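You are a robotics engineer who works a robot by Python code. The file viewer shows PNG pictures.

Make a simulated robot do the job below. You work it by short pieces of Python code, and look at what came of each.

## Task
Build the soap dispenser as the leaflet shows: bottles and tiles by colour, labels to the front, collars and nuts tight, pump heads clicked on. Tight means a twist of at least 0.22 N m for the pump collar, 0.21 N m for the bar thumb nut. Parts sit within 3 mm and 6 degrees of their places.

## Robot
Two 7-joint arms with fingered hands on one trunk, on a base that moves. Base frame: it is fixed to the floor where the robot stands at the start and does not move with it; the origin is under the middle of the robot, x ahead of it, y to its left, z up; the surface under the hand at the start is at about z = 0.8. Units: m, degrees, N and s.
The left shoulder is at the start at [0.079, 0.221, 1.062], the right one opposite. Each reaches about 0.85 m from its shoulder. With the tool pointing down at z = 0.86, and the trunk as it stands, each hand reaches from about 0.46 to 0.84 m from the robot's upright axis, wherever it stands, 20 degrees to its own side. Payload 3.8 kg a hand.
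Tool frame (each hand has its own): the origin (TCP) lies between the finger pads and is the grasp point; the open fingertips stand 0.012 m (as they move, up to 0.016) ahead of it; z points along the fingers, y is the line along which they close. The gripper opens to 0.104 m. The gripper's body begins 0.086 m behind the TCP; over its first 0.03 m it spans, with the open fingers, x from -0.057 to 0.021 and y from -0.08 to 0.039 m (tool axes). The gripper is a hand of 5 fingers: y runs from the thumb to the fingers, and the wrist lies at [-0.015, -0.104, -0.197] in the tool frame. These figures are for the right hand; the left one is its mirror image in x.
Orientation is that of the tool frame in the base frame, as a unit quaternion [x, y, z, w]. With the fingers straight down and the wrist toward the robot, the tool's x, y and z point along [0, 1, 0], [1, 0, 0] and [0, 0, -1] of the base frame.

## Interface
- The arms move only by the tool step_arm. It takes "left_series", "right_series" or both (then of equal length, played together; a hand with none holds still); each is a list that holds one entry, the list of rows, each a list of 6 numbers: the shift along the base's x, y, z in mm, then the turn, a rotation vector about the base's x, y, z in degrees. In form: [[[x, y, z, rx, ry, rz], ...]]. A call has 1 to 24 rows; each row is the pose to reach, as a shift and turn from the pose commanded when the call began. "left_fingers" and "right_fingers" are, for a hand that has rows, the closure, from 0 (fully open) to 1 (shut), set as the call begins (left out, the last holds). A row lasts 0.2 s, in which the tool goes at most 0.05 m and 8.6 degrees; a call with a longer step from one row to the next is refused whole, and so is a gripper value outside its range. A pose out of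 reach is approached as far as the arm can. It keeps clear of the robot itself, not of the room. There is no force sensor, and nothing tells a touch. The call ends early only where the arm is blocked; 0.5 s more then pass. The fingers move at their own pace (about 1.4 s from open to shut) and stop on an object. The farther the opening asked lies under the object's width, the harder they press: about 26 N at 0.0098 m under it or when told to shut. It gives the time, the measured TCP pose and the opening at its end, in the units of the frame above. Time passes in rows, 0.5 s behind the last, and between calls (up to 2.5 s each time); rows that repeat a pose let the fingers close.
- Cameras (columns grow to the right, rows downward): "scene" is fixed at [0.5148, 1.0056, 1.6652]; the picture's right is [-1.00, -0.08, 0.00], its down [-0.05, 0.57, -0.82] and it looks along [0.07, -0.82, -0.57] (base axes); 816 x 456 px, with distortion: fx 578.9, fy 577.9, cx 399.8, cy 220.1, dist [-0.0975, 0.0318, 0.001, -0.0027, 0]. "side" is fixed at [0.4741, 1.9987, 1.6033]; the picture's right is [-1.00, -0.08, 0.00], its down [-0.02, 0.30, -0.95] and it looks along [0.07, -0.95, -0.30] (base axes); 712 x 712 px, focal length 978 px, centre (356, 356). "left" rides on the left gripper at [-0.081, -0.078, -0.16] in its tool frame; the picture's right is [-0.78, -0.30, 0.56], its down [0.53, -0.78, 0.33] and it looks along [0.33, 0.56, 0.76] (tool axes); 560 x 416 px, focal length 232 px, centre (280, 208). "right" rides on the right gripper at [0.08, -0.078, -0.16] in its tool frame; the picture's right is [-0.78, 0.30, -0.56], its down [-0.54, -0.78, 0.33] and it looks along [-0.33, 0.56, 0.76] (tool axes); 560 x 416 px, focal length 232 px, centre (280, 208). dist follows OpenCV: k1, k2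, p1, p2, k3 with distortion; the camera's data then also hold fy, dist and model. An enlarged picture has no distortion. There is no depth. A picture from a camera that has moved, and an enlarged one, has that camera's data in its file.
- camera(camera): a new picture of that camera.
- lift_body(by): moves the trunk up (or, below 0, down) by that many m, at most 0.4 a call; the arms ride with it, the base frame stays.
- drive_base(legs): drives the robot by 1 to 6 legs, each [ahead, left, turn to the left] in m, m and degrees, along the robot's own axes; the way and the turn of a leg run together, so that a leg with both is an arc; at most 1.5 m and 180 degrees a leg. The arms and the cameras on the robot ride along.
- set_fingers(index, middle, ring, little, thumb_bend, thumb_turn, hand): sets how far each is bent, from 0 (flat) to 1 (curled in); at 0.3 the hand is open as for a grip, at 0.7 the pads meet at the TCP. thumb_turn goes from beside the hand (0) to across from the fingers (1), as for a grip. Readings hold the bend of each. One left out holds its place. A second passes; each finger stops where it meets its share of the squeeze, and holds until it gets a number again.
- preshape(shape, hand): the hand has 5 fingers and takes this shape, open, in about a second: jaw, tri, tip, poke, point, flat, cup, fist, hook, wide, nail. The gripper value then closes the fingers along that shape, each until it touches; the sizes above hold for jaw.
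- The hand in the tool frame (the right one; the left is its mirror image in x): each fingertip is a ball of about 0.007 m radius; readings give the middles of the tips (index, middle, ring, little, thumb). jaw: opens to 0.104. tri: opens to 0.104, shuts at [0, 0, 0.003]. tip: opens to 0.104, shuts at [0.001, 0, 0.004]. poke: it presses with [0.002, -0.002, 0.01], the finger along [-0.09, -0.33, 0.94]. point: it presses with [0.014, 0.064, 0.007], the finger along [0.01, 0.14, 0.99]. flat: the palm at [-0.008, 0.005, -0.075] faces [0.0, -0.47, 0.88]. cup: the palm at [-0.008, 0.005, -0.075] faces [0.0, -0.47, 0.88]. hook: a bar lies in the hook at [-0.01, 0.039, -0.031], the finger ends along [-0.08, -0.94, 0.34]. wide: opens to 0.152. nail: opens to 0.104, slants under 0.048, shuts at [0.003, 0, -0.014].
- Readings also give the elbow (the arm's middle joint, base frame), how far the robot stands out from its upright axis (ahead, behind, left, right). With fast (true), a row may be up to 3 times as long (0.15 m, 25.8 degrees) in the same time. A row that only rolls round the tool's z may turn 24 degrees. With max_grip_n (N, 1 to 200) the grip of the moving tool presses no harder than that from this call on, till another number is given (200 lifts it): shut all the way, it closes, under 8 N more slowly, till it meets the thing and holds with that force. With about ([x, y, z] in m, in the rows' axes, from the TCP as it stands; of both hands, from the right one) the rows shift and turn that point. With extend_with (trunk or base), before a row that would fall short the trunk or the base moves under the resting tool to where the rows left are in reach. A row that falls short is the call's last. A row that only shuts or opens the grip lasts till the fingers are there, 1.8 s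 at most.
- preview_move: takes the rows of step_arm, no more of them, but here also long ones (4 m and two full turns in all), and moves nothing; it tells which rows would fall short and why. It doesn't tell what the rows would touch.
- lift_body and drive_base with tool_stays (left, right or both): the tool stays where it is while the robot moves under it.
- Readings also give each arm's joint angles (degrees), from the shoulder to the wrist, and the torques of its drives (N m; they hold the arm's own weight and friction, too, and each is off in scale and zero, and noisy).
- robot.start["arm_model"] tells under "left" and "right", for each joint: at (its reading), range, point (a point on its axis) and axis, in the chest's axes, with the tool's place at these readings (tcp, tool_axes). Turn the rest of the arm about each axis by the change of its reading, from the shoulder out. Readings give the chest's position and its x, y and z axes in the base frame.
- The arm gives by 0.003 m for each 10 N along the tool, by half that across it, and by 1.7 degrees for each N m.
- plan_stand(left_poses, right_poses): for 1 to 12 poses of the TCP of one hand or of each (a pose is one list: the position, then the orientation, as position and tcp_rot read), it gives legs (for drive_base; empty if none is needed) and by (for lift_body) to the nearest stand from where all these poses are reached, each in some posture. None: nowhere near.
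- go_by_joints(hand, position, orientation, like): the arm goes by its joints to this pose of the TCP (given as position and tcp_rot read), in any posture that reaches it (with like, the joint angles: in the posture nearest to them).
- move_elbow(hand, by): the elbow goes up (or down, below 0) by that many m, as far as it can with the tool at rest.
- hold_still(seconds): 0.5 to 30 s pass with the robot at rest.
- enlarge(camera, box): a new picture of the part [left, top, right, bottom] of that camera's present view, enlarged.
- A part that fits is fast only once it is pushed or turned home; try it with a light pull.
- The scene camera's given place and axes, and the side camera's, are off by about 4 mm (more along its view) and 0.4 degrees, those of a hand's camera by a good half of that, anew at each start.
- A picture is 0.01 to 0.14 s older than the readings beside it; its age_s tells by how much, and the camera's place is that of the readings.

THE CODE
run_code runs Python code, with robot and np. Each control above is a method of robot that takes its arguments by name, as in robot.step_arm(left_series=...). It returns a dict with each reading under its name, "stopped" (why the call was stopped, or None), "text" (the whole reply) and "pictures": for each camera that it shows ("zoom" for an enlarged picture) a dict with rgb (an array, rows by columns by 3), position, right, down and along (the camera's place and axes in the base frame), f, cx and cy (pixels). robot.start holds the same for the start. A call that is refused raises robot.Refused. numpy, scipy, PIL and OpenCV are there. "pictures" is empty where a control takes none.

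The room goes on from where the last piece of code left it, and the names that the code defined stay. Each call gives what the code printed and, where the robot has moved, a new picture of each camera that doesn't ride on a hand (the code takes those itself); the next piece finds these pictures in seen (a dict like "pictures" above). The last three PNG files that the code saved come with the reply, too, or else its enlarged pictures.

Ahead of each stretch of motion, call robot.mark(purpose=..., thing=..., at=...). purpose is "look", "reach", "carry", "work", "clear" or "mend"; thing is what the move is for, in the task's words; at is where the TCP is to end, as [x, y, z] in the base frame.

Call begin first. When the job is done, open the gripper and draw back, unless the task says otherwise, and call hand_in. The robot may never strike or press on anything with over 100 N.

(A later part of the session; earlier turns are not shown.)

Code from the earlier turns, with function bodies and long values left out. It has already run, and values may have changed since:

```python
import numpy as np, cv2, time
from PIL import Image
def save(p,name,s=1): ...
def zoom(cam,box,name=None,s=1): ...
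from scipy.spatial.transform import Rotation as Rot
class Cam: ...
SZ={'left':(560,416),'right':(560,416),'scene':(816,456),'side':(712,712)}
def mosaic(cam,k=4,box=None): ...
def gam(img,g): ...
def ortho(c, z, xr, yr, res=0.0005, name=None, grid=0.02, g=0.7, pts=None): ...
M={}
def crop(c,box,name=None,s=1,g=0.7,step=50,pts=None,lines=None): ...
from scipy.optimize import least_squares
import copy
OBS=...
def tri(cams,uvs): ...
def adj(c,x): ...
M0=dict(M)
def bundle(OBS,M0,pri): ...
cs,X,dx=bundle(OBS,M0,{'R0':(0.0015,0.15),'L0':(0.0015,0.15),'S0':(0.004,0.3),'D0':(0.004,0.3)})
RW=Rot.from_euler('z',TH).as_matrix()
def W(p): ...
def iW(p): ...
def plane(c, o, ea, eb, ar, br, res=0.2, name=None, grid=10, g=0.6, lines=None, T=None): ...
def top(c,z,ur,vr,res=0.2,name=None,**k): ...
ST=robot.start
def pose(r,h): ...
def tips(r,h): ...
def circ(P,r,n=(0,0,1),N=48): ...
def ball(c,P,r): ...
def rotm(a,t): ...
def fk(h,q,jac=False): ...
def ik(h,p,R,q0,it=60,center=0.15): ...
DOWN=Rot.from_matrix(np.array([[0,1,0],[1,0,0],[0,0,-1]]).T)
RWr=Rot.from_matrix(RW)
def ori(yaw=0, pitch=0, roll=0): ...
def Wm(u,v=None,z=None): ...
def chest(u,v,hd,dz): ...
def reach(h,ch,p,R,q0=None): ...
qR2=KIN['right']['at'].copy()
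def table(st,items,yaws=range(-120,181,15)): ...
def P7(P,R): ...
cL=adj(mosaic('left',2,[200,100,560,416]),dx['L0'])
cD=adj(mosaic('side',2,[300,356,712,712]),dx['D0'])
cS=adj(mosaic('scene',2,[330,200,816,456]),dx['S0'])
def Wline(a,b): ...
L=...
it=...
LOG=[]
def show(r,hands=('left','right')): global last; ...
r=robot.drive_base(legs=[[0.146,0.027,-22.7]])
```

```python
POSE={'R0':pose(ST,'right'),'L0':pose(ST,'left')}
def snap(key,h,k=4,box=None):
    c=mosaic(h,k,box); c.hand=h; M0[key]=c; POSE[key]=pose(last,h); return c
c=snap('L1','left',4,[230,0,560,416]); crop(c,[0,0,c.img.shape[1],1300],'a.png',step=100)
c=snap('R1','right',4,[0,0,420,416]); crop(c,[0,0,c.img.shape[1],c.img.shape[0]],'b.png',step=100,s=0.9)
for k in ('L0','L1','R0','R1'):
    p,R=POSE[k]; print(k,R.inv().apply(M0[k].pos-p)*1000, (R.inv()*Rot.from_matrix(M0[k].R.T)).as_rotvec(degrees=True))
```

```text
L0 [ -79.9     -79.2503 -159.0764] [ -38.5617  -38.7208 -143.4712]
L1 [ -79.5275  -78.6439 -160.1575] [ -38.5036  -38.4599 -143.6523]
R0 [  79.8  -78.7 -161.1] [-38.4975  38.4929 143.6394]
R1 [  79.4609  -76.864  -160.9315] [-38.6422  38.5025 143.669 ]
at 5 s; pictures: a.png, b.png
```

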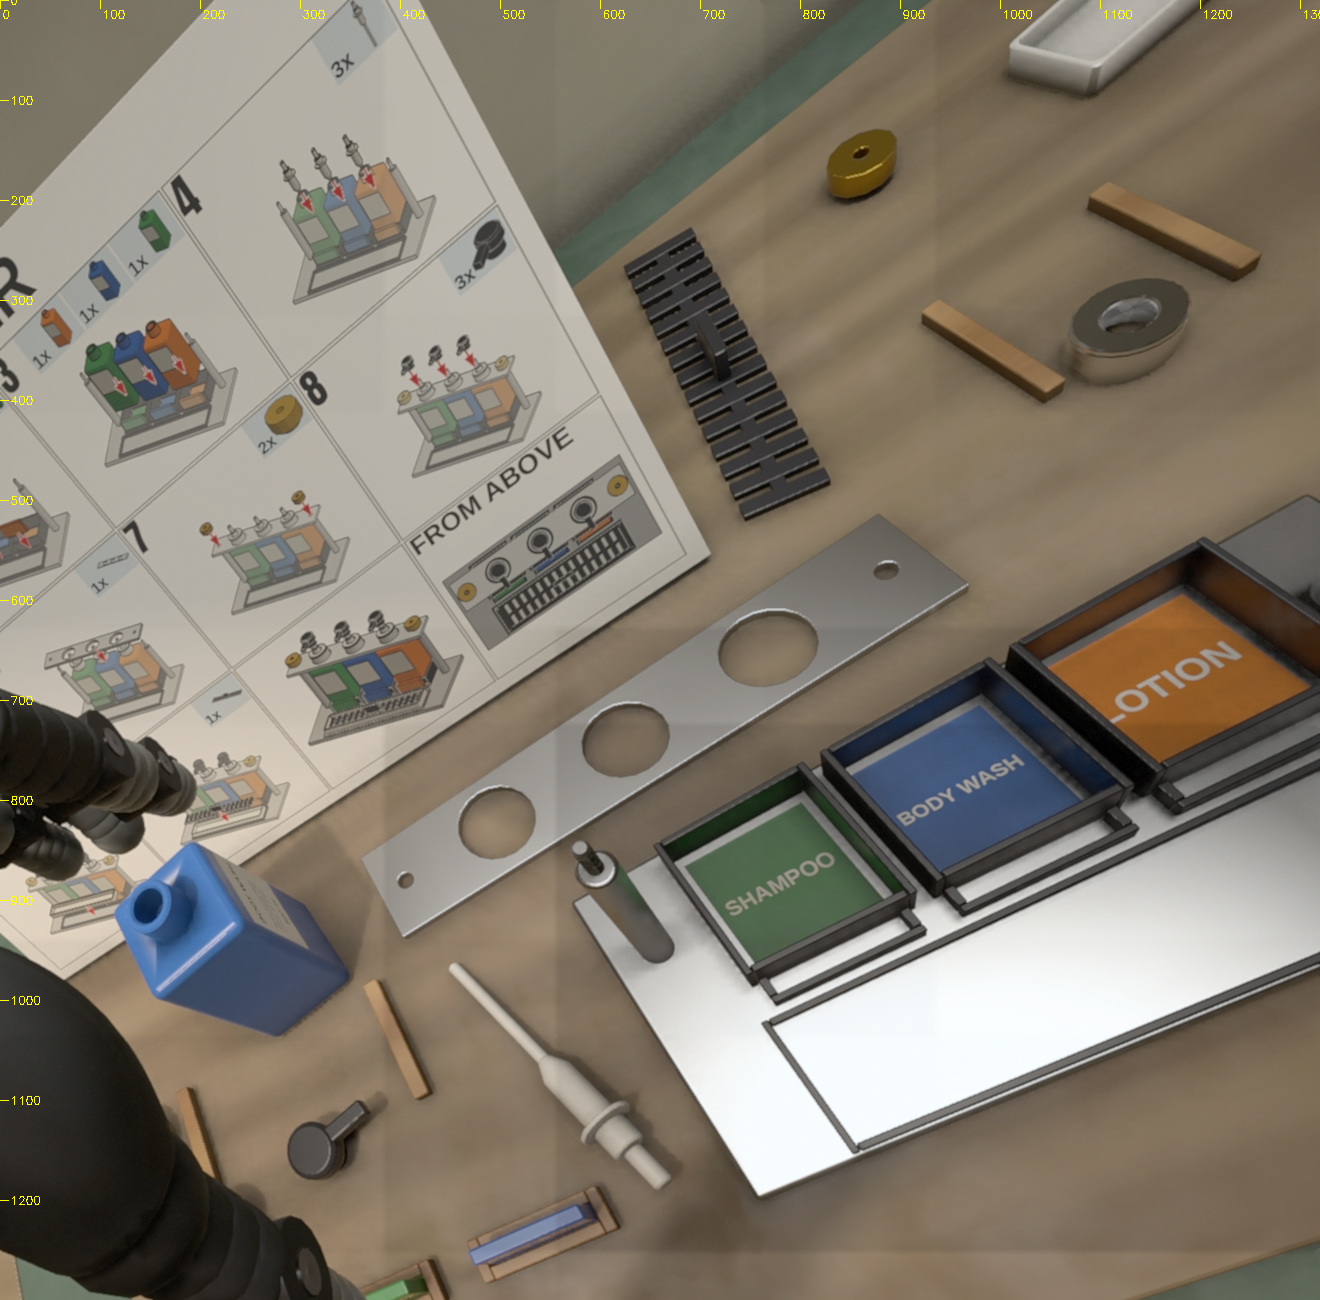

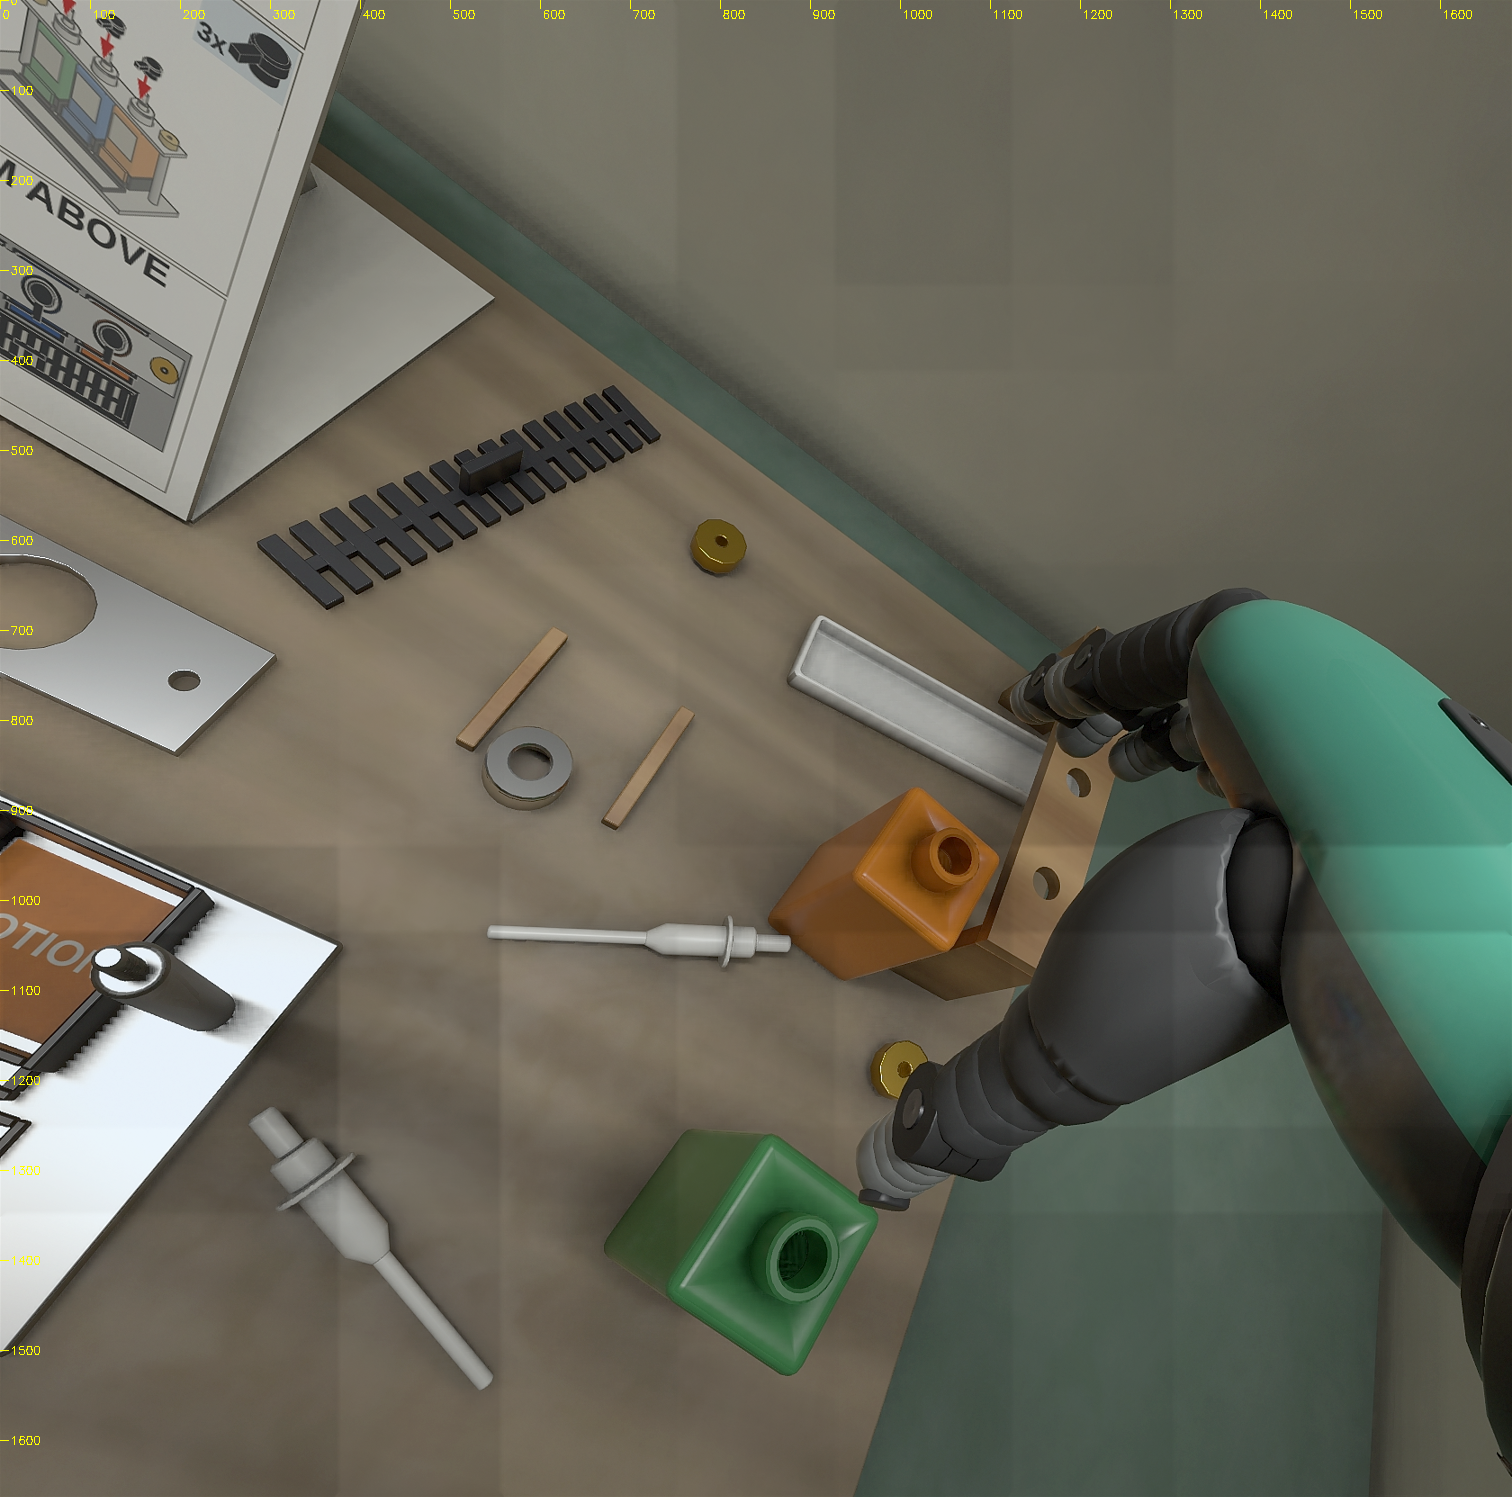

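```python
def addobs(key,d,s=1,off=(0,0)):
    for p,uv in d.items(): OBS.setdefault(p,{})[key]=tuple(np.array(uv)/s+off)
OBS['nutL']={'S0':(668,458)}; OBS['gridA']={'R0':(1224,1047),'S0':(799,658),'D0':(758,554)}
addobs('L1',{'postL':(580,849),'blueN':(149,909),'barH1':(497,822),'barH2':(626,739),'barH3':(768,647),'barSL':(406,880),'barSR':(886,570),'colC':(1130,314),'nutL':(861,153),'head1':(311,1151),'baseFL':(759,1194),'baseBL':(575,903),'leafBR':(711,553),'p1tip':(453,967),'p1top':(664,1183),'gridA':(830,480),'baseBR':(1308,496)})
addobs('R1',{'postR':(107,960),'greenN':(805,1256),'orangeN':(955,851),'barSR':(184,680),'colC':(529,761),'nutL':(721,540),'nutR':(905,1069),'leafBR':(191,521),'p2top':(261,1116),'p2tip':(486,1384),'p3tip':(488,932),'p3top':(790,943),'baseBR':(340,945),'gridA':(329,606)},0.9)
def hadj(c,m):
    # mount error m in the camera's own axes
    c2=copy.copy(c); c2.pos=c.pos+c.R.T@m[:3]; c2.R=Rot.from_rotvec(m[3:]).as_matrix().T@c.R; return c2
def bundle2(sp=0.0004,sr=0.06,verbose=True):
    global MOUNT,FIX,X
    ck=sorted({k for o in OBS.values() for k in o}); pk=[p for p in OBS if len(OBS[p])>1]
    X0=np.array([tri([M0[k] for k in OBS[p]],list(OBS[p].values())) for p in pk]); n=len(ck)
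    def cams(x):
        return {k:adj(hadj(M0[k],x[:6] if k[0]=='L' else x[6:12]) if k[0] in 'LR' else M0[k],x[12+6*i:18+6*i]) for i,k in enumerate(ck)}
    def res(x):
        cs=cams(x); XX=x[12+6*n:].reshape(-1,3); r=[]
        for k in ck:
            ii=[i for i,p in enumerate(pk) if k in OBS[p]]
            r.append(((cs[k].proj(XX[ii])-np.array([OBS[pk[i]][k] for i in ii]))/1.0).ravel())
        r=np.concatenate(r); r=np.sign(r)*np.sqrt(2*4*(np.sqrt(1+r*r/4)-1)); r=[r]
        for j in (0,6): r+=[x[j:j+3]/0.0018,x[j+3:j+6]/np.radians(0.2)]
        for i,k in enumerate(ck):
            a,b=(sp,sr) if k[0] in 'LR' else (0.004,0.3)
            r+=[x[12+6*i:15+6*i]/a,x[15+6*i:18+6*i]/np.radians(b)]
        return np.concatenate(r)
    s=least_squares(res,np.r_[np.zeros(12+6*n),X0.ravel()],x_scale=0.001)
    cs=cams(s.x); X=dict(zip(pk,s.x[12+6*n:].reshape(-1,3))); MOUNT={'left':s.x[:6],'right':s.x[6:12]}; M.update(cs)
    FIX={'scene':s.x[12+6*ck.index('S0'):][:6],'side':s.x[12+6*ck.index('D0'):][:6]}
    sd=np.sqrt(np.diag(np.linalg.inv(s.jac.T@s.jac)))
    if verbose:
        for j,h in ((0,'left'),(6,'right')): print(h,np.round(s.x[j:j+3]*1000,2),np.round(np.degrees(s.x[j+3:j+6]),3),'sd',np.round(sd[j:j+3]*1000,2),np.round(np.degrees(sd[j+3:j+6]),3))
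        for i,k in enumerate(ck): print(k,np.round(s.x[12+6*i:15+6*i]*1000,2),np.round(np.degrees(s.x[15+6*i:18+6*i]),3))
        for p in pk:
            e={k:round(float(np.linalg.norm(cs[k].proj(X[p])-uv)),1) for k,uv in OBS[p].items()}
            print(p,np.round(iW(X[p])*1000,1),{k:v for k,v in e.items() if v>1.5})
        print('sd point',sd[12+6*n:][:3]*1000,'cost',s.cost)
bundle2()
```

```text
left [ 0.89 -1.96  2.35] [-0.155 -0.014 -0.09 ] sd [1.13 1.05 1.16] [0.106 0.103 0.08 ]
right [-0.06  1.38 -2.65] [-0.041 -0.106 -0.227] sd [1.11 1.08 1.21] [0.103 0.102 0.094]
D0 [ 1.33 -1.66 -3.18] [-0.005 -0.068 -0.044]
L0 [-0.05  0.23 -0.12] [-0.001  0.008  0.03 ]
L1 [ 0.06 -0.32  0.04] [ 0.002 -0.001 -0.015]
R0 [ 0.07 -0.18  0.2 ] [-0.082 -0.013  0.014]
R1 [-0.11  0.25 -0.12] [ 0.082 -0.004  0.003]
S0 [1.92 4.18 3.76] [0.438 0.297 0.204]
postL [ -0.2 120.3 947.3] {}
postR [  -0.5 -120.3  947.3] {}
blueN [ 79.5 278.8 934.8] {'L1': 2.5}
greenN [  -4.5 -313.7  934.7] {'R0': 1.8}
orangeN [ 142.1 -309.8  935.4] {'R1': 3.8}
barH1 [ 88.6 149.2 813.7] {}
barH2 [ 90.5  81.3 813.7] {}
barH3 [ 92.8  13.  813.7] {}
barSL [ 87.  201.4 814.1] {}
barSR [ 94.8 -38.7 813.7] {}
colA [ 31.9 391.5 826.5] {}
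colB [-122.8  354.8  826.4] {}
colC [ 127.1 -152.6  826.7] {}
nutR [  84.3 -374.1  824.2] {}
head1 [-12.9 295.6 828.4] {'L0': 2.7, 'D0': 3.7}
head2 [-24.  354.1 828.9] {'L0': 3.3}
head3 [-110.4 -388.8  828.5] {}
baseFL [-97.2 138.9 814.8] {'L1': 2.9}
baseBL [ 34.5 138.7 814.3] {}
baseFR [ -97.2 -139.1  814.6] {}
leafBR [151.1   2.9 812. ] {'R0': 3.2, 'R1': 1.8}
leafBL [150.7 423.5 812.5] {}
boardFL [-159.7  430.3  805.9] {'L0': 2.5, 'D0': 2.0}
p1tip [ 37.6 200.9 810.5] {'R0': 2.6}
p1top [-81.5 165.1 822.8] {'D0': 2.5}
p2tip [ -74.6 -267.9  811. ] {'R0': 2.3}
p2top [ -22.7 -154.8  823.1] {'D0': 2.0, 'R1': 1.6}
p3tip [  61.5 -179.1  811.3] {}
p3top [ 112.4 -293.7  822.4] {}
nutL [ 286.8 -158.9  824. ] {}
gridA [149.2 -51.7 811.1] {'R0': 3.4, 'S0': 1.6}
baseBR [  34.2 -139.3  814.5] {}
sd point [1.1587 1.0809 1.3677] cost 90.2519286346601
at 5 s; pictures: none, as the robot has not moved
```

```python
from scipy.spatial.transform import Slerp
CMD={h:pose(last,h) for h in ('left','right')}
def path_rows(start,wps,v=35.,w=7.,vend=None,blend=25.,vstart=None):
    """start,(p,R); wps list of (p,R). Returns poses, one per row: rounded corners, eased ends."""
    P=[start[0]]+[x[0] for x in wps]; Rs=Rot.concatenate([start[1]]+[x[1] for x in wps]); P=np.array(P)
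    seg=np.array([max(np.linalg.norm(P[i+1]-P[i])*1000,np.degrees((Rs[i+1]*Rs[i].inv()).magnitude())*v/w,1e-6) for i in range(len(wps))])
    S=np.r_[0,np.cumsum(seg)]; sl=Slerp(S,Rs); L=S[-1]
    def at(s):
        b=min(blend,s,L-s); ss=np.clip(s+np.linspace(-b,b,9)*0.7,0,L)
        return np.array([np.interp(ss,S,P[:,k]).mean() for k in range(3)]), sl(ss).mean()
    v0=vstart or v*0.4; v1=vend or v*0.3; acc=v*0.45
    g=np.linspace(0,L,400); vel=np.minimum(v,np.minimum(np.sqrt(v0**2+2*acc*g),np.sqrt(v1**2+2*acc*0.6*(L-g))))
    t=np.r_[0,np.cumsum(np.diff(g)/(0.5*(vel[1:]+vel[:-1])))]; n=max(1,int(np.ceil(t[-1])))
    out=[at(np.interp(t[-1]*(i+1)/n,t,g)) for i in range(n-1)]+[wps[-1]]
    return out
def rel(h,poses):
    p0,R0_=CMD[h]; return [[float(a) for a in np.r_[(p-p0)*1000,(R*R0_.inv()).as_rotvec(degrees=True)]] for p,R in poses]
def play(d,fingers={},grip=None,quiet=False,**kw):
    n=max(len(x) for x in d.values()); d={h:list(x)+[x[-1]]*(n-len(x)) for h,x in d.items()}
    nc=int(np.ceil(n/24)); m=int(np.ceil(n/nc))
    for i in range(0,n,m):
        a={h+'_series':[rel(h,x[i:i+m])] for h,x in d.items()}
        if i==0:
            a.update({h+'_fingers':float(f) for h,f in fingers.items()})
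            if grip is not None: a['max_grip_n']=grip
        r=robot.step_arm(**a,**kw); LOG.append(r)
        for h,x in d.items():
            tgt=x[i:i+m][-1]
            if r['stopped']: CMD[h]=pose(r,h)
            else: CMD[h]=tgt
        if r['stopped']: print(r['text'][:600]); break
    global last; last=r
    if not quiet or r['stopped']:
        show(r,list(d))
        for h in d: p,R=pose(r,h); print('   err mm',np.round((p-CMD[h][0])@RW*1000,1),'deg',np.round((R*CMD[h][1].inv()).as_rotvec(degrees=True)@RW,2),'t',r['t'])
    return r
def PW(u,v,z,yaw=0,pitch=0,roll=0): return (Wm(u,v,z),ori(yaw,pitch,roll))
def mark(purpose,thing,P): robot.mark(purpose=purpose,thing=thing,at=[round(float(a),4) for a in (P[0] if isinstance(P,tuple) else P)])
def move(h,wps,f=None,grip=None,hold=0,quiet=False,**k):
    rows=path_rows(CMD[h],wps,**k); rows+=[rows[-1]]*hold
    return play({h:rows},{h:f} if f is not None else {},grip,quiet)
def prev(h,wps,**k):
    rows=path_rows(CMD[h],wps,**k)
    if len(rows)>24: rows=[rows[int(round(i))] for i in np.linspace(0,len(rows)-1,24)]
    print(robot.preview_move(**{h+'_series':[rel(h,rows)]})['text'][:700])
def fing(h,f,grip=None,n=1): return play({h:[CMD[h]]*n},{h:f},grip)
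def cl(mm): return float(np.clip(1-mm/104.,0,1))
def look(h,P,k=5,key=None):
    """one enlarged picture of camera h round the base point P"""
    Wd,Hd=SZ[h]
    if h in ('left','right'):
        p,R=pose(last,h); c0=M0['L1' if h=='left' else 'R1']; p0,R0_=POSE['L1' if h=='left' else 'R1']
        Q=p0+R0_.apply(R.inv().apply(np.array(P)-p)); q=(Q-c0.pos)@c0.R.T; uv=np.array([280,208])+232.2*q[:2]/q[2]
    else:
        c0=M['S0' if h=='scene' else 'D0']; q=(np.array(P)-c0.pos)@c0.R.T; xy=q[:2]/q[2]
        if h=='scene': r2=xy@xy; uv=np.array([399.8,220.1])+578.4*xy*(1-0.0975*r2+0.0318*r2*r2)
        else: uv=356+978*xy
    w,hh=Wd/k,Hd/k; x0=np.clip(uv[0]-w/2,0,Wd-w); y0=np.clip(uv[1]-hh/2,0,Hd-hh)
    c=Cam(zoom(h,[round(x0),round(y0),min(Wd,round(x0)+round(w)),min(Hd,round(y0)+round(hh))]))
    if key: M0[key]=c; POSE[key]=pose(last,h) if h in ('left','right') else None
    c=hadj(c,MOUNT[h]) if h in ('left','right') else adj(c,FIX[h])
    if key: M[key]=c
    return c
def view(c,name=None,s=2,g=0.6,**k): return crop(c,[0,0,c.img.shape[1],c.img.shape[0]],name,s=s,g=g,**k)
def tipballs(c,h,r=None): return [ball(c,P,0.007) for P in tips(r or last,h)]
TILE={'blue':(-80,219.8),'green':(-80,297.5),'orange':(-80,375.3)}
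goal=PW(-80,219.8-3,862)
prev('left',[goal])
mark('reach','blue tile',goal)
r=robot.preshape(shape='tri',hand='left'); show(r,['left']); print(r['left_fingertips'],r['left_bend'])
r=move('left',[goal],f=cl(24)); print(r['left_fingertips'],r['left_bend'])
c=look('left',goal[0],3,'L2'); view(c,'a.png',lines=tipballs(c,'left'))
c=look('side',goal[0]+[0,0,0.04],6); view(c,'b.png',s=1.5,lines=tipballs(c,'left'))
c=look('scene',goal[0]+[0,0,0.02],4); view(c,'c.png',s=1.5,lines=tipballs(c,'left'));
```

```text
every row is in reach
left fingertips at the last pose, as now bent (base frame): [[0.667, 0.031, 0.86], [0.675, 0.046, 0.859], [0.682, 0.062, 0.863], [0.685, 0.077, 0.882], [0.561, 0.082, 0.861]]
left uvz [ -46.2  194.1 1077. ] yaw/pitch/roll [-0.  -0.1  0.1] open 0.1017 tri q [61.4, 65.9, -43.4, 131.1, 59.3, -89.8, 54.2]
[[-0.0094, 0.0583, 0.004], [0.0094, 0.0597, 0.0039], [0.0247, -0.0074, -0.05], [0.0367, -0.0099, -0.0564], [0.0, -0.0591, 0.0018]] [0.31, 0.3, 0.92, 0.93, 0.3, 0.97]
left uvz [-80.6 221.7 862.9] yaw/pitch/roll [-0.  -0.1  0.1] open 0.0244 tri q [32.7, 74.9, -56.4, 130.6, 27.9, -60.0, 66.1]
   err mm [-0.6  4.9  0.9] deg [ 0.06  0.1  -0.02] t 8.6
[[-0.0093, 0.0192, 0.0044], [0.0083, 0.0188, 0.0035], [0.025, -0.0073, -0.0547], [0.0359, -0.0082, -0.0626], [0.0, -0.0205, 0.0031]] [0.61, 0.61, 0.95, 0.96, 0.6, 1.0]
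at 9 s; pictures: scene, side, a.png, b.png, c.png
```

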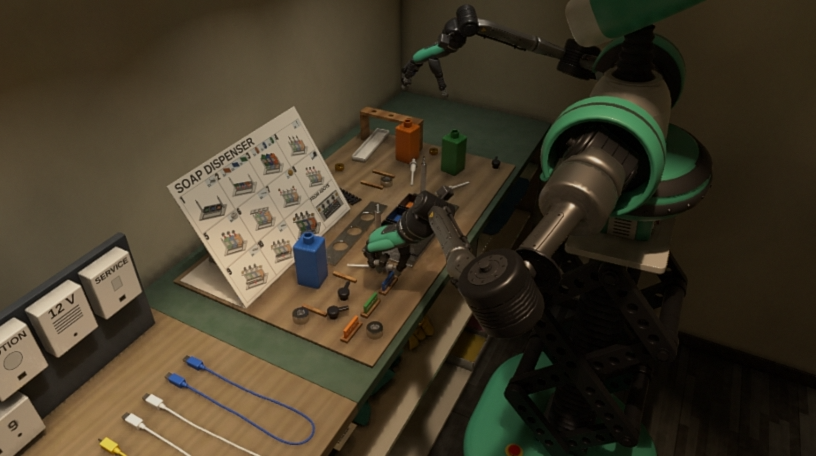

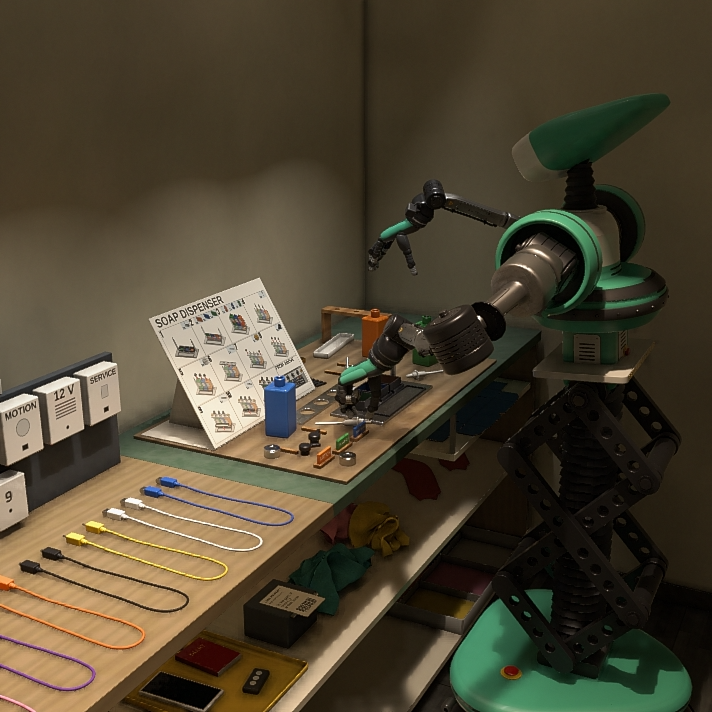

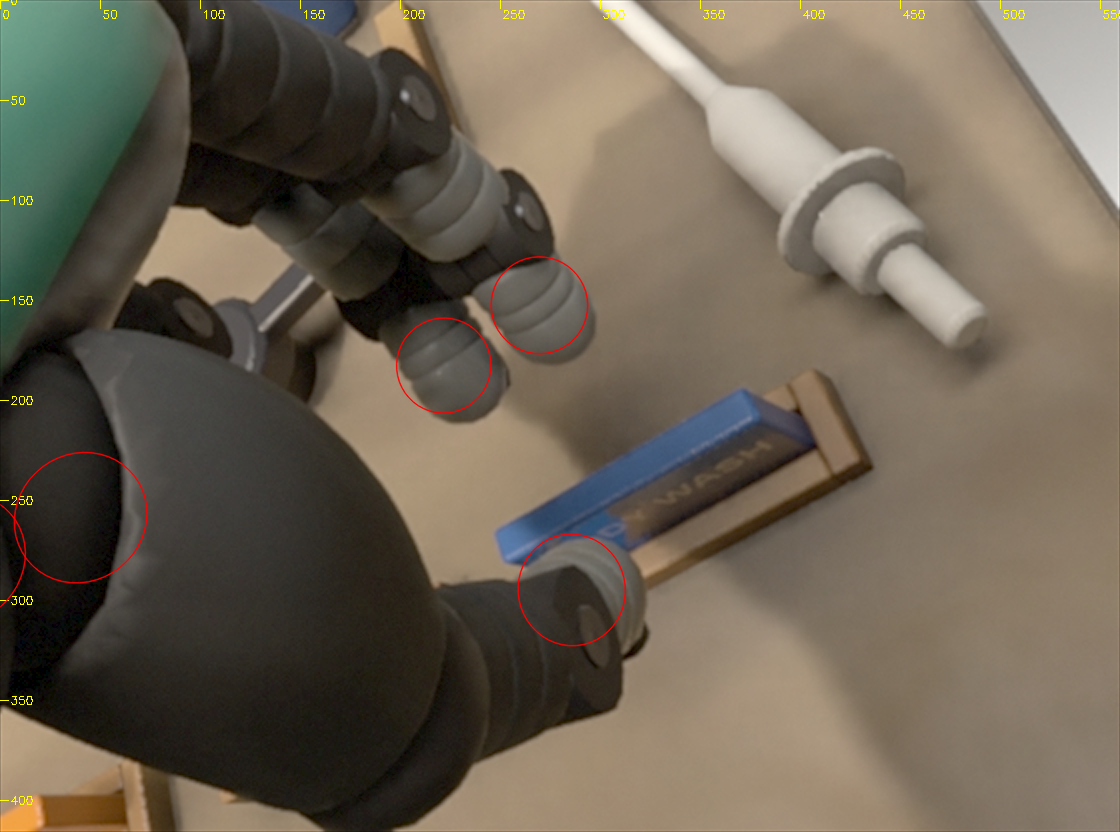

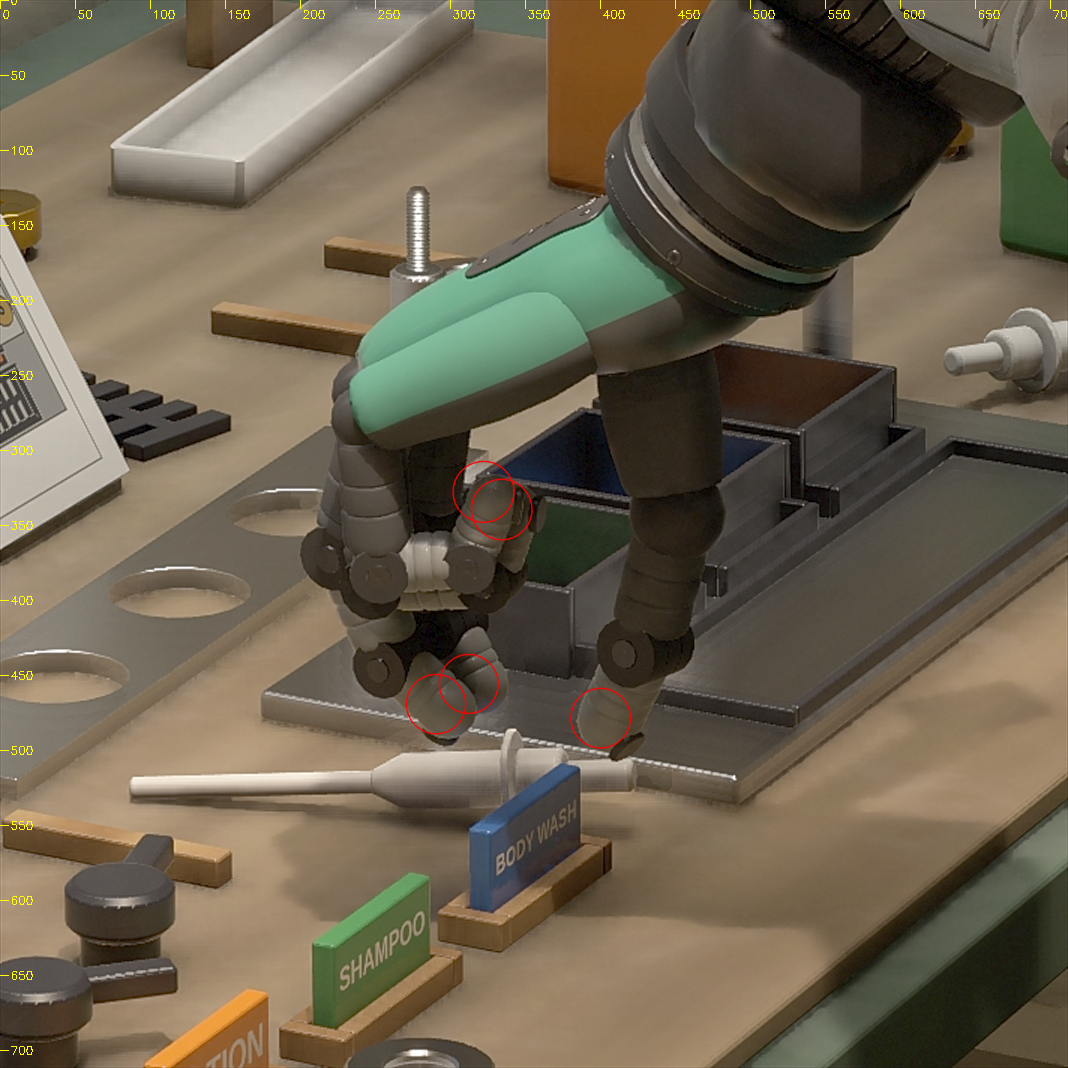

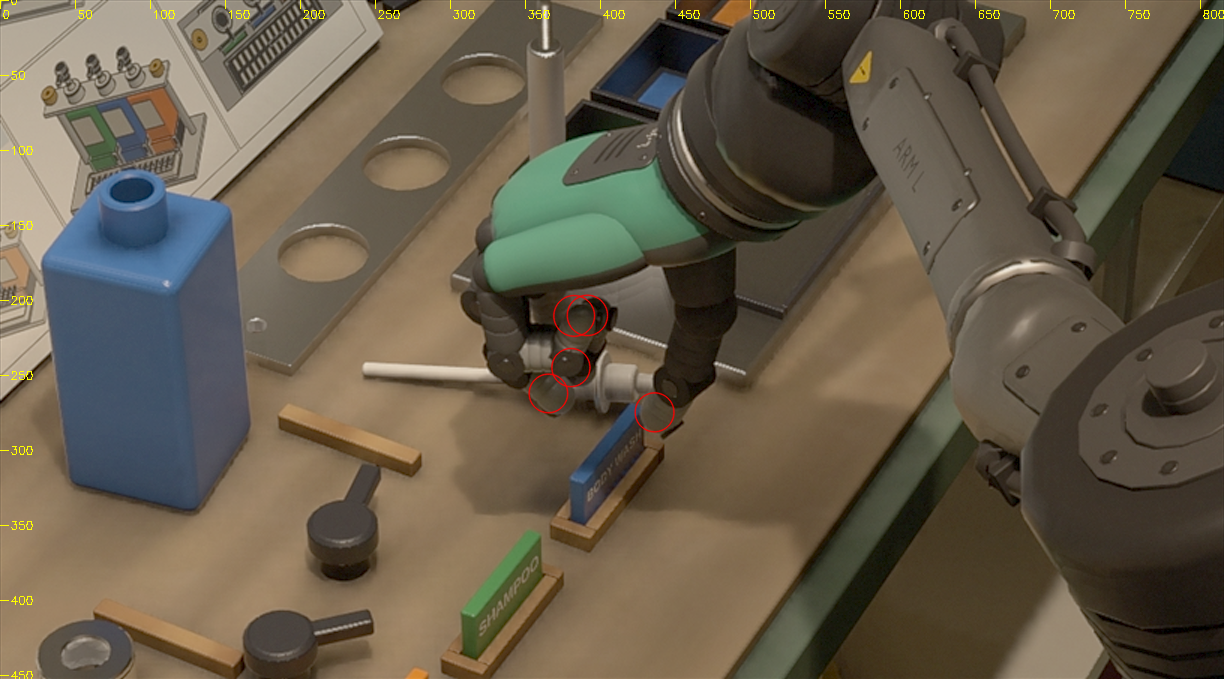

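```python
def boxl(c,size,R=None,yaw=0):
    # wire box, centre c (base frame, m), size mm along (u,v,z)
    R=R or RWr*Rot.from_euler('z',yaw,degrees=True); a,b,d=np.array(size)/2000
    q=lambda L: np.array(c)+R.apply(np.array(L))
    return [q([[-a,-b,z],[a,-b,z],[a,b,z],[-a,b,z],[-a,-b,z]]) for z in (-d,d)]+[q([[x,y,-d],[x,y,d]]) for x in (-a,a) for y in (-b,b)]
def camtcp(c,h):
    """TCP pose implied by an uncorrected picture pose"""
    t,Rm=MNT[h]; R=Rot.from_matrix(c.R.T)*Rm.inv(); return c.pos-R.apply(t),R
MNT={}
for h,ks in (('left',['L0','L1','L2']),('right',['R0','R1'])):
    T=[POSE[k][1].inv().apply(M0[k].pos-POSE[k][0]) for k in ks]; Rm=Rot.concatenate([POSE[k][1].inv()*Rot.from_matrix(M0[k].R.T) for k in ks])
    print(h,np.round(np.array(T)*1000,1),Rm.as_rotvec(degrees=True))
Rl=Rot.from_rotvec([-38.52,-38.52,-143.63],degrees=True); Rr=Rot.from_rotvec([-38.52,38.52,143.63],degrees=True)
print(Rl.as_matrix().T)
MNT={'left':(np.array([-0.0806,-0.0782,-0.160]),Rl),'right':(np.array([0.0800,-0.0782,-0.160]),Rr)}
print(iW(camtcp(M0['L2'],'left')[0])*1000)
a=top(M['L2'],835,(-100,-60),(185,260),0.1,grid=5); b=top(M['L1'],835,(-100,-60),(185,260),0.1,grid=5)
c=top(M['S0'],835,(-100,-60),(185,260),0.1,grid=5); d=top(M['L0'],835,(-100,-60),(185,260),0.1,grid=5)
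Image.fromarray(np.vstack([np.hstack([a,b]),np.hstack([c,d])])).save('a.png')
```

```text
left [[ -79.9  -79.3 -159.1]
 [ -79.5  -78.6 -160.2]
 [ -81.1  -80.  -159.4]] [[ -38.5617  -38.7208 -143.4712]
 [ -38.5036  -38.4599 -143.6523]
 [ -38.5983  -38.5975 -143.6635]]
right [[  79.8  -78.7 -161.1]
 [  79.5  -76.9 -160.9]] [[-38.4975  38.4929 143.6394]
 [-38.6422  38.5025 143.669 ]]
[[-0.7766 -0.2963  0.5559]
 [ 0.5347 -0.7766  0.3331]
 [ 0.3331  0.5559  0.7616]]
[-82.3515 221.3792 862.3847]
at 9 s; pictures: a.png
```

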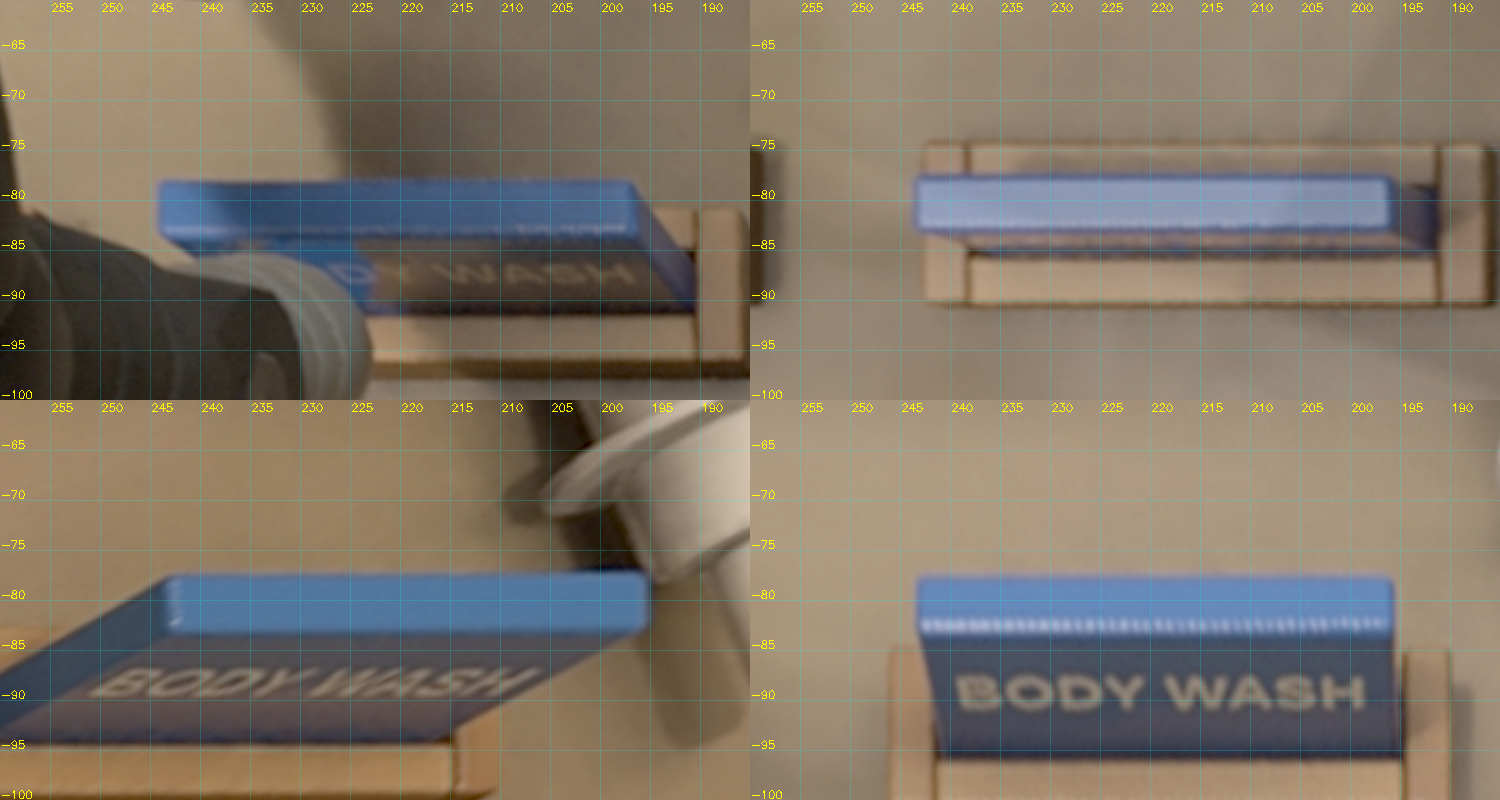

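```python
TS={'left':[POSE[k][1].inv().apply(M0[k].pos-POSE[k][0]) for k in ('L0','L1','L2')],'right':[POSE[k][1].inv().apply(M0[k].pos-POSE[k][0]) for k in ('R0','R1')]}
def uvz(P):
    p,R=P; e=(RWr.inv()*R*DOWN.inv()).as_euler('ZXY',degrees=True); return np.round(np.r_[iW(p)*1000,e[0],-e[2],e[1]],2)
def tcp(h):
    c=Cam(robot.camera(camera=h)['pictures'][h]); p,R=pose(last,h); TS[h].append(R.inv().apply(c.pos-p)); return camtcp(c,h)
def sync(h):
    P=tcp(h); print('sync',h,uvz(P),'cmd was',uvz(CMD[h])); CMD[h]=P; return P
sync('left')
g=PW(-80.0,219.6,834.7)
mark('reach','blue tile',g)
r=move('left',[g],v=20); print(uvz(tcp('left')))
r=fing('left',1.0,grip=12); print(r['left_fingertips'],r['left_bend']); print(uvz(tcp('left')))
c=look('left',g[0],4); view(c,'a.png',lines=tipballs(c,'left'))
c=look('side',g[0],8); view(c,'b.png',s=1.2,lines=tipballs(c,'left'));
```

```text
sync left [-82.35 221.38 862.38   0.04  -0.02   0.08] cmd was [-80.  216.8 862.   -0.   -0.    0. ]
left uvz [-80.3 216.3 836.5] yaw/pitch/roll [-0.  -0.1  0.1] open 0.0244 tri q [30.7, 71.7, -58.0, 127.2, 23.6, -58.6, 66.9]
   err mm [-0.3 -3.3  1.8] deg [ 0.06  0.1  -0.02] t 9.7
[-80.46 216.44 835.68   0.1   -0.04   0.03]
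left uvz [-80.  216.4 836.1] yaw/pitch/roll [-0.  -0.1  0.1] open 0.002 tri q [30.7, 71.6, -58.0, 127.1, 23.5, -58.6, 66.9]
   err mm [ 0.  -3.2  1.4] deg [ 0.06  0.1  -0.02] t 11.6
[[-0.0088, 0.0058, 0.0033], [0.0083, 0.0056, 0.0041], [0.0257, -0.0075, -0.0617], [0.0364, -0.0077, -0.0661], [-0.0012, -0.0101, 0.003]] [0.7, 0.7, 0.99, 1.0, 0.68, 1.0]
[-80.01 216.45 835.37   0.07  -0.03   0.08]
at 12 s; pictures: scene, side, a.png, b.png
```

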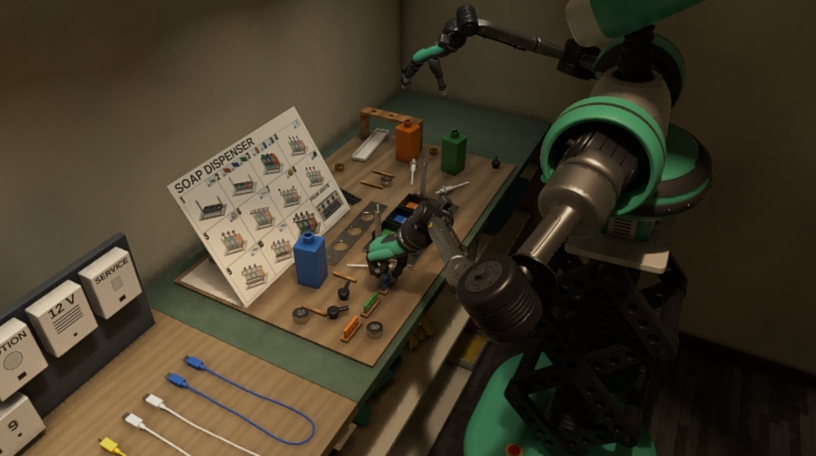

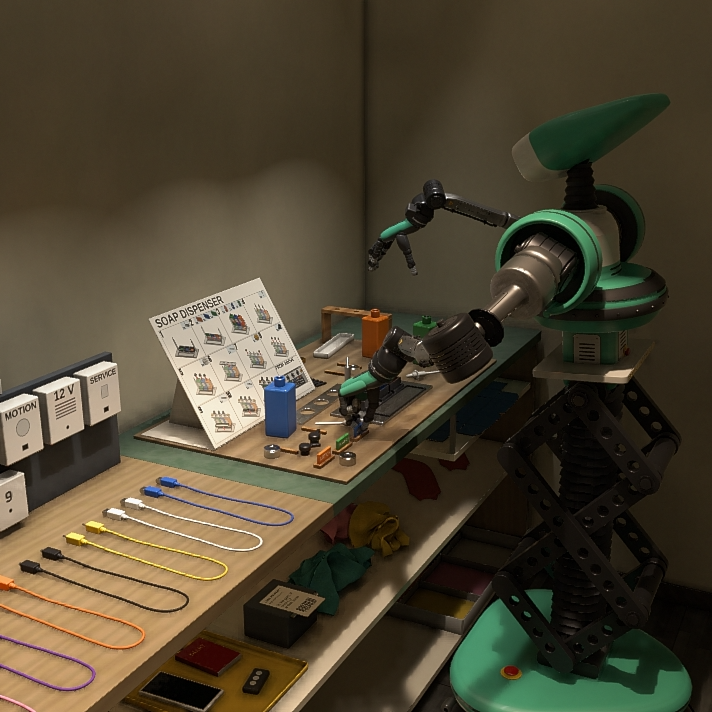

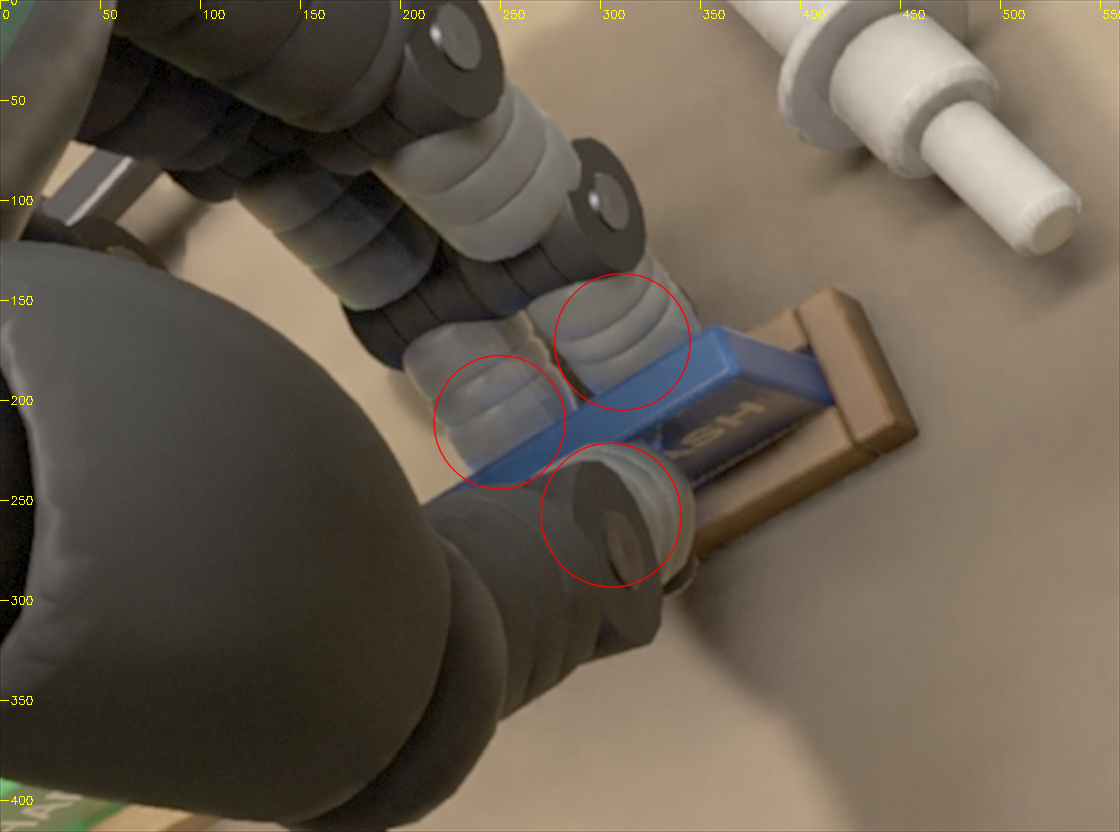

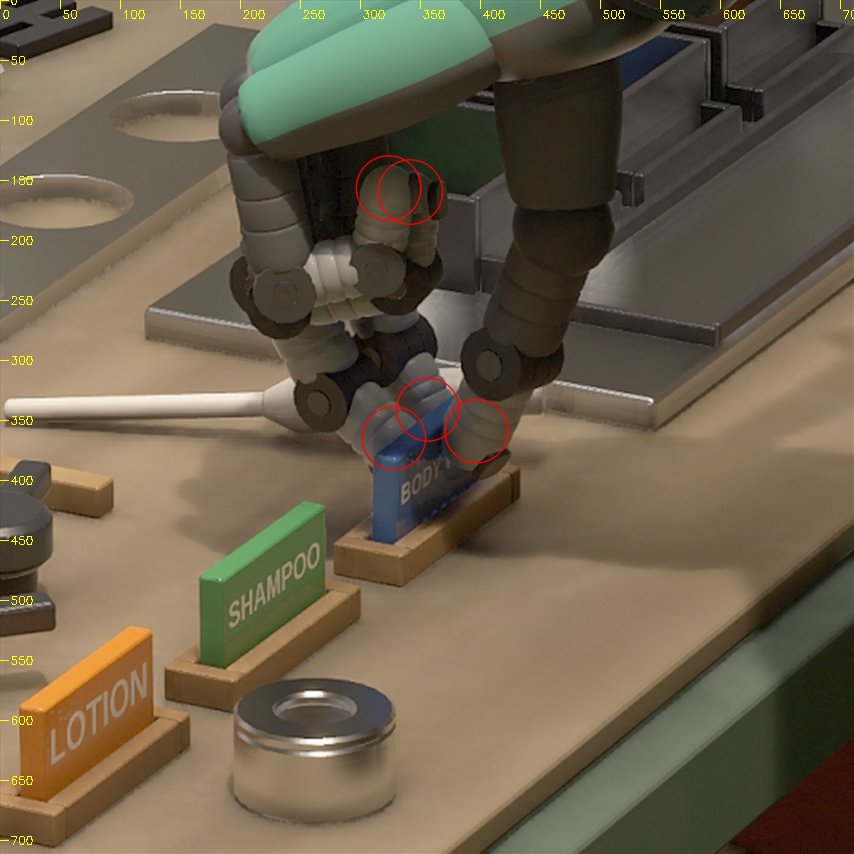

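```python
cl_=look('left',Wm(-80,219.6,830),6); cd_=look('side',Wm(-80,219.6,830),8); cs_=look('scene',Wm(-80,219.6,830),8)
a=top(cl_,835,(-100,-60),(185,260),0.1,grid=5)
b=plane(cd_,[0,243.4,0],[1,0,0],[0,0,1],(-60,-97.5),(805,845),0.1,grid=5); c=plane(cs_,[0,243.4,0],[1,0,0],[0,0,1],(-60,-97.5),(805,845),0.1,grid=5)
d=plane(M['D0'],[0,243.4,0],[1,0,0],[0,0,1],(-60,-97.5),(805,845),0.1,grid=5); e=plane(M['S0'],[0,243.4,0],[1,0,0],[0,0,1],(-60,-97.5),(805,845),0.1,grid=5)
Image.fromarray(np.vstack([np.hstack([a,top(M['L2'],835,(-100,-60),(185,260),0.1,grid=5)]),np.hstack([b,c,d,e])])).save('a.png')
```

```text
at 12 s; pictures: a.png
```

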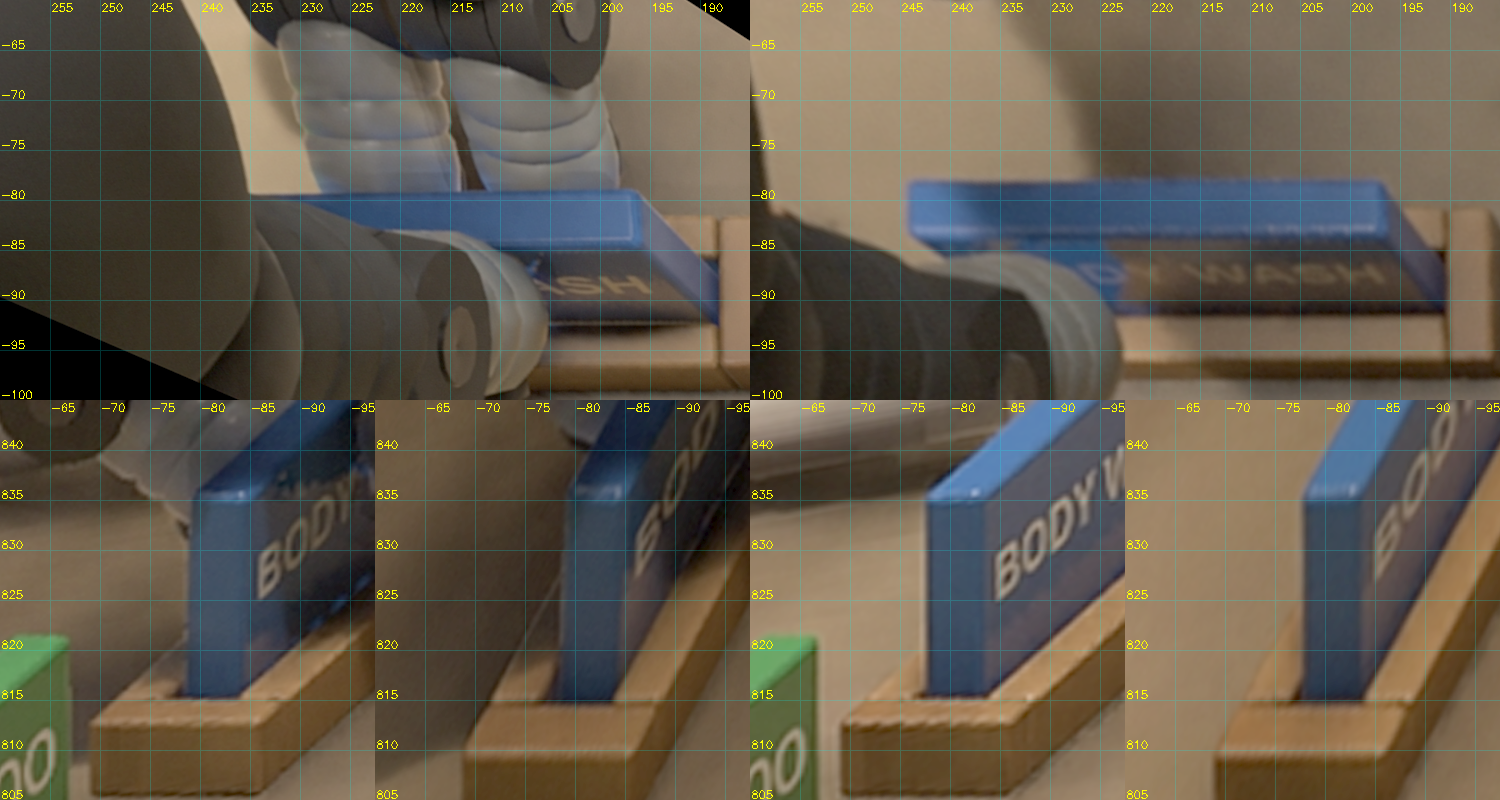

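```python
OFF={'left':np.array([-0.0,-3.15,0.7]),'right':np.zeros(3)}   # measured minus commanded, work axes, mm
def shift(P,d): return (P[0]+RW@np.array(d,float)/1000,P[1])
CMD['left']=shift(CMD['left'],OFF['left'])
g=PW(-35.5,-3.2,857)
mark('carry','blue tile',g)
r=move('left',[PW(-80,216.4,868),PW(-80,190,885),PW(-75,20,880),PW(-50,-3.2,864),g],blend=20); print(r['left_fingertips']); print(uvz(tcp('left')))
def basemodel():
    L=[]
    for v in (68.4,0,-68.4):
        L+=boxl(Wm(-0.35,v,838.5),(57,57,0))[:1]+boxl(Wm(-0.35,v,838.5),(62,62,0))[:1]+boxl(Wm(-35.0,v,823.5),(7.3,49.3,0))[:1]
    L+=boxl(Wm(-70.6,0,818.5),(47.5,204,0))[:1]+boxl(Wm(-31.3,0,814.5),(131.7,278.2,0))[:1]
    return [(l,(0,255,0)) for l in L]
cl_=look('left',Wm(-35,-8,828),5); cd_=look('side',Wm(-35,0,835),8); cs_=look('scene',Wm(-35,0,835),8)
view(cl_,'a.png',lines=basemodel()); view(cs_,'b.png',s=1.5,lines=basemodel()); view(cd_,'c.png',s=1.2,lines=basemodel());
```

```text
left uvz [-33.5  -6.2 856.5] yaw/pitch/roll [-0.  -0.1  0.1] open 0.002 tri q [46.4, 27.1, -68.5, 109.7, 14.6, -86.2, 69.2]
   err mm [ 2.  -3.  -0.5] deg [ 0.06  0.1  -0.02] t 14.2
[[-0.0088, 0.0058, 0.0033], [0.0083, 0.0056, 0.0041], [0.0255, -0.004, -0.0664], [0.0373, -0.0062, -0.071], [-0.0012, -0.0101, 0.003]]
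[-34.3   -6.25 856.66   0.05  -0.08   0.12]
at 14 s; pictures: scene, side, a.png, b.png, c.png
```

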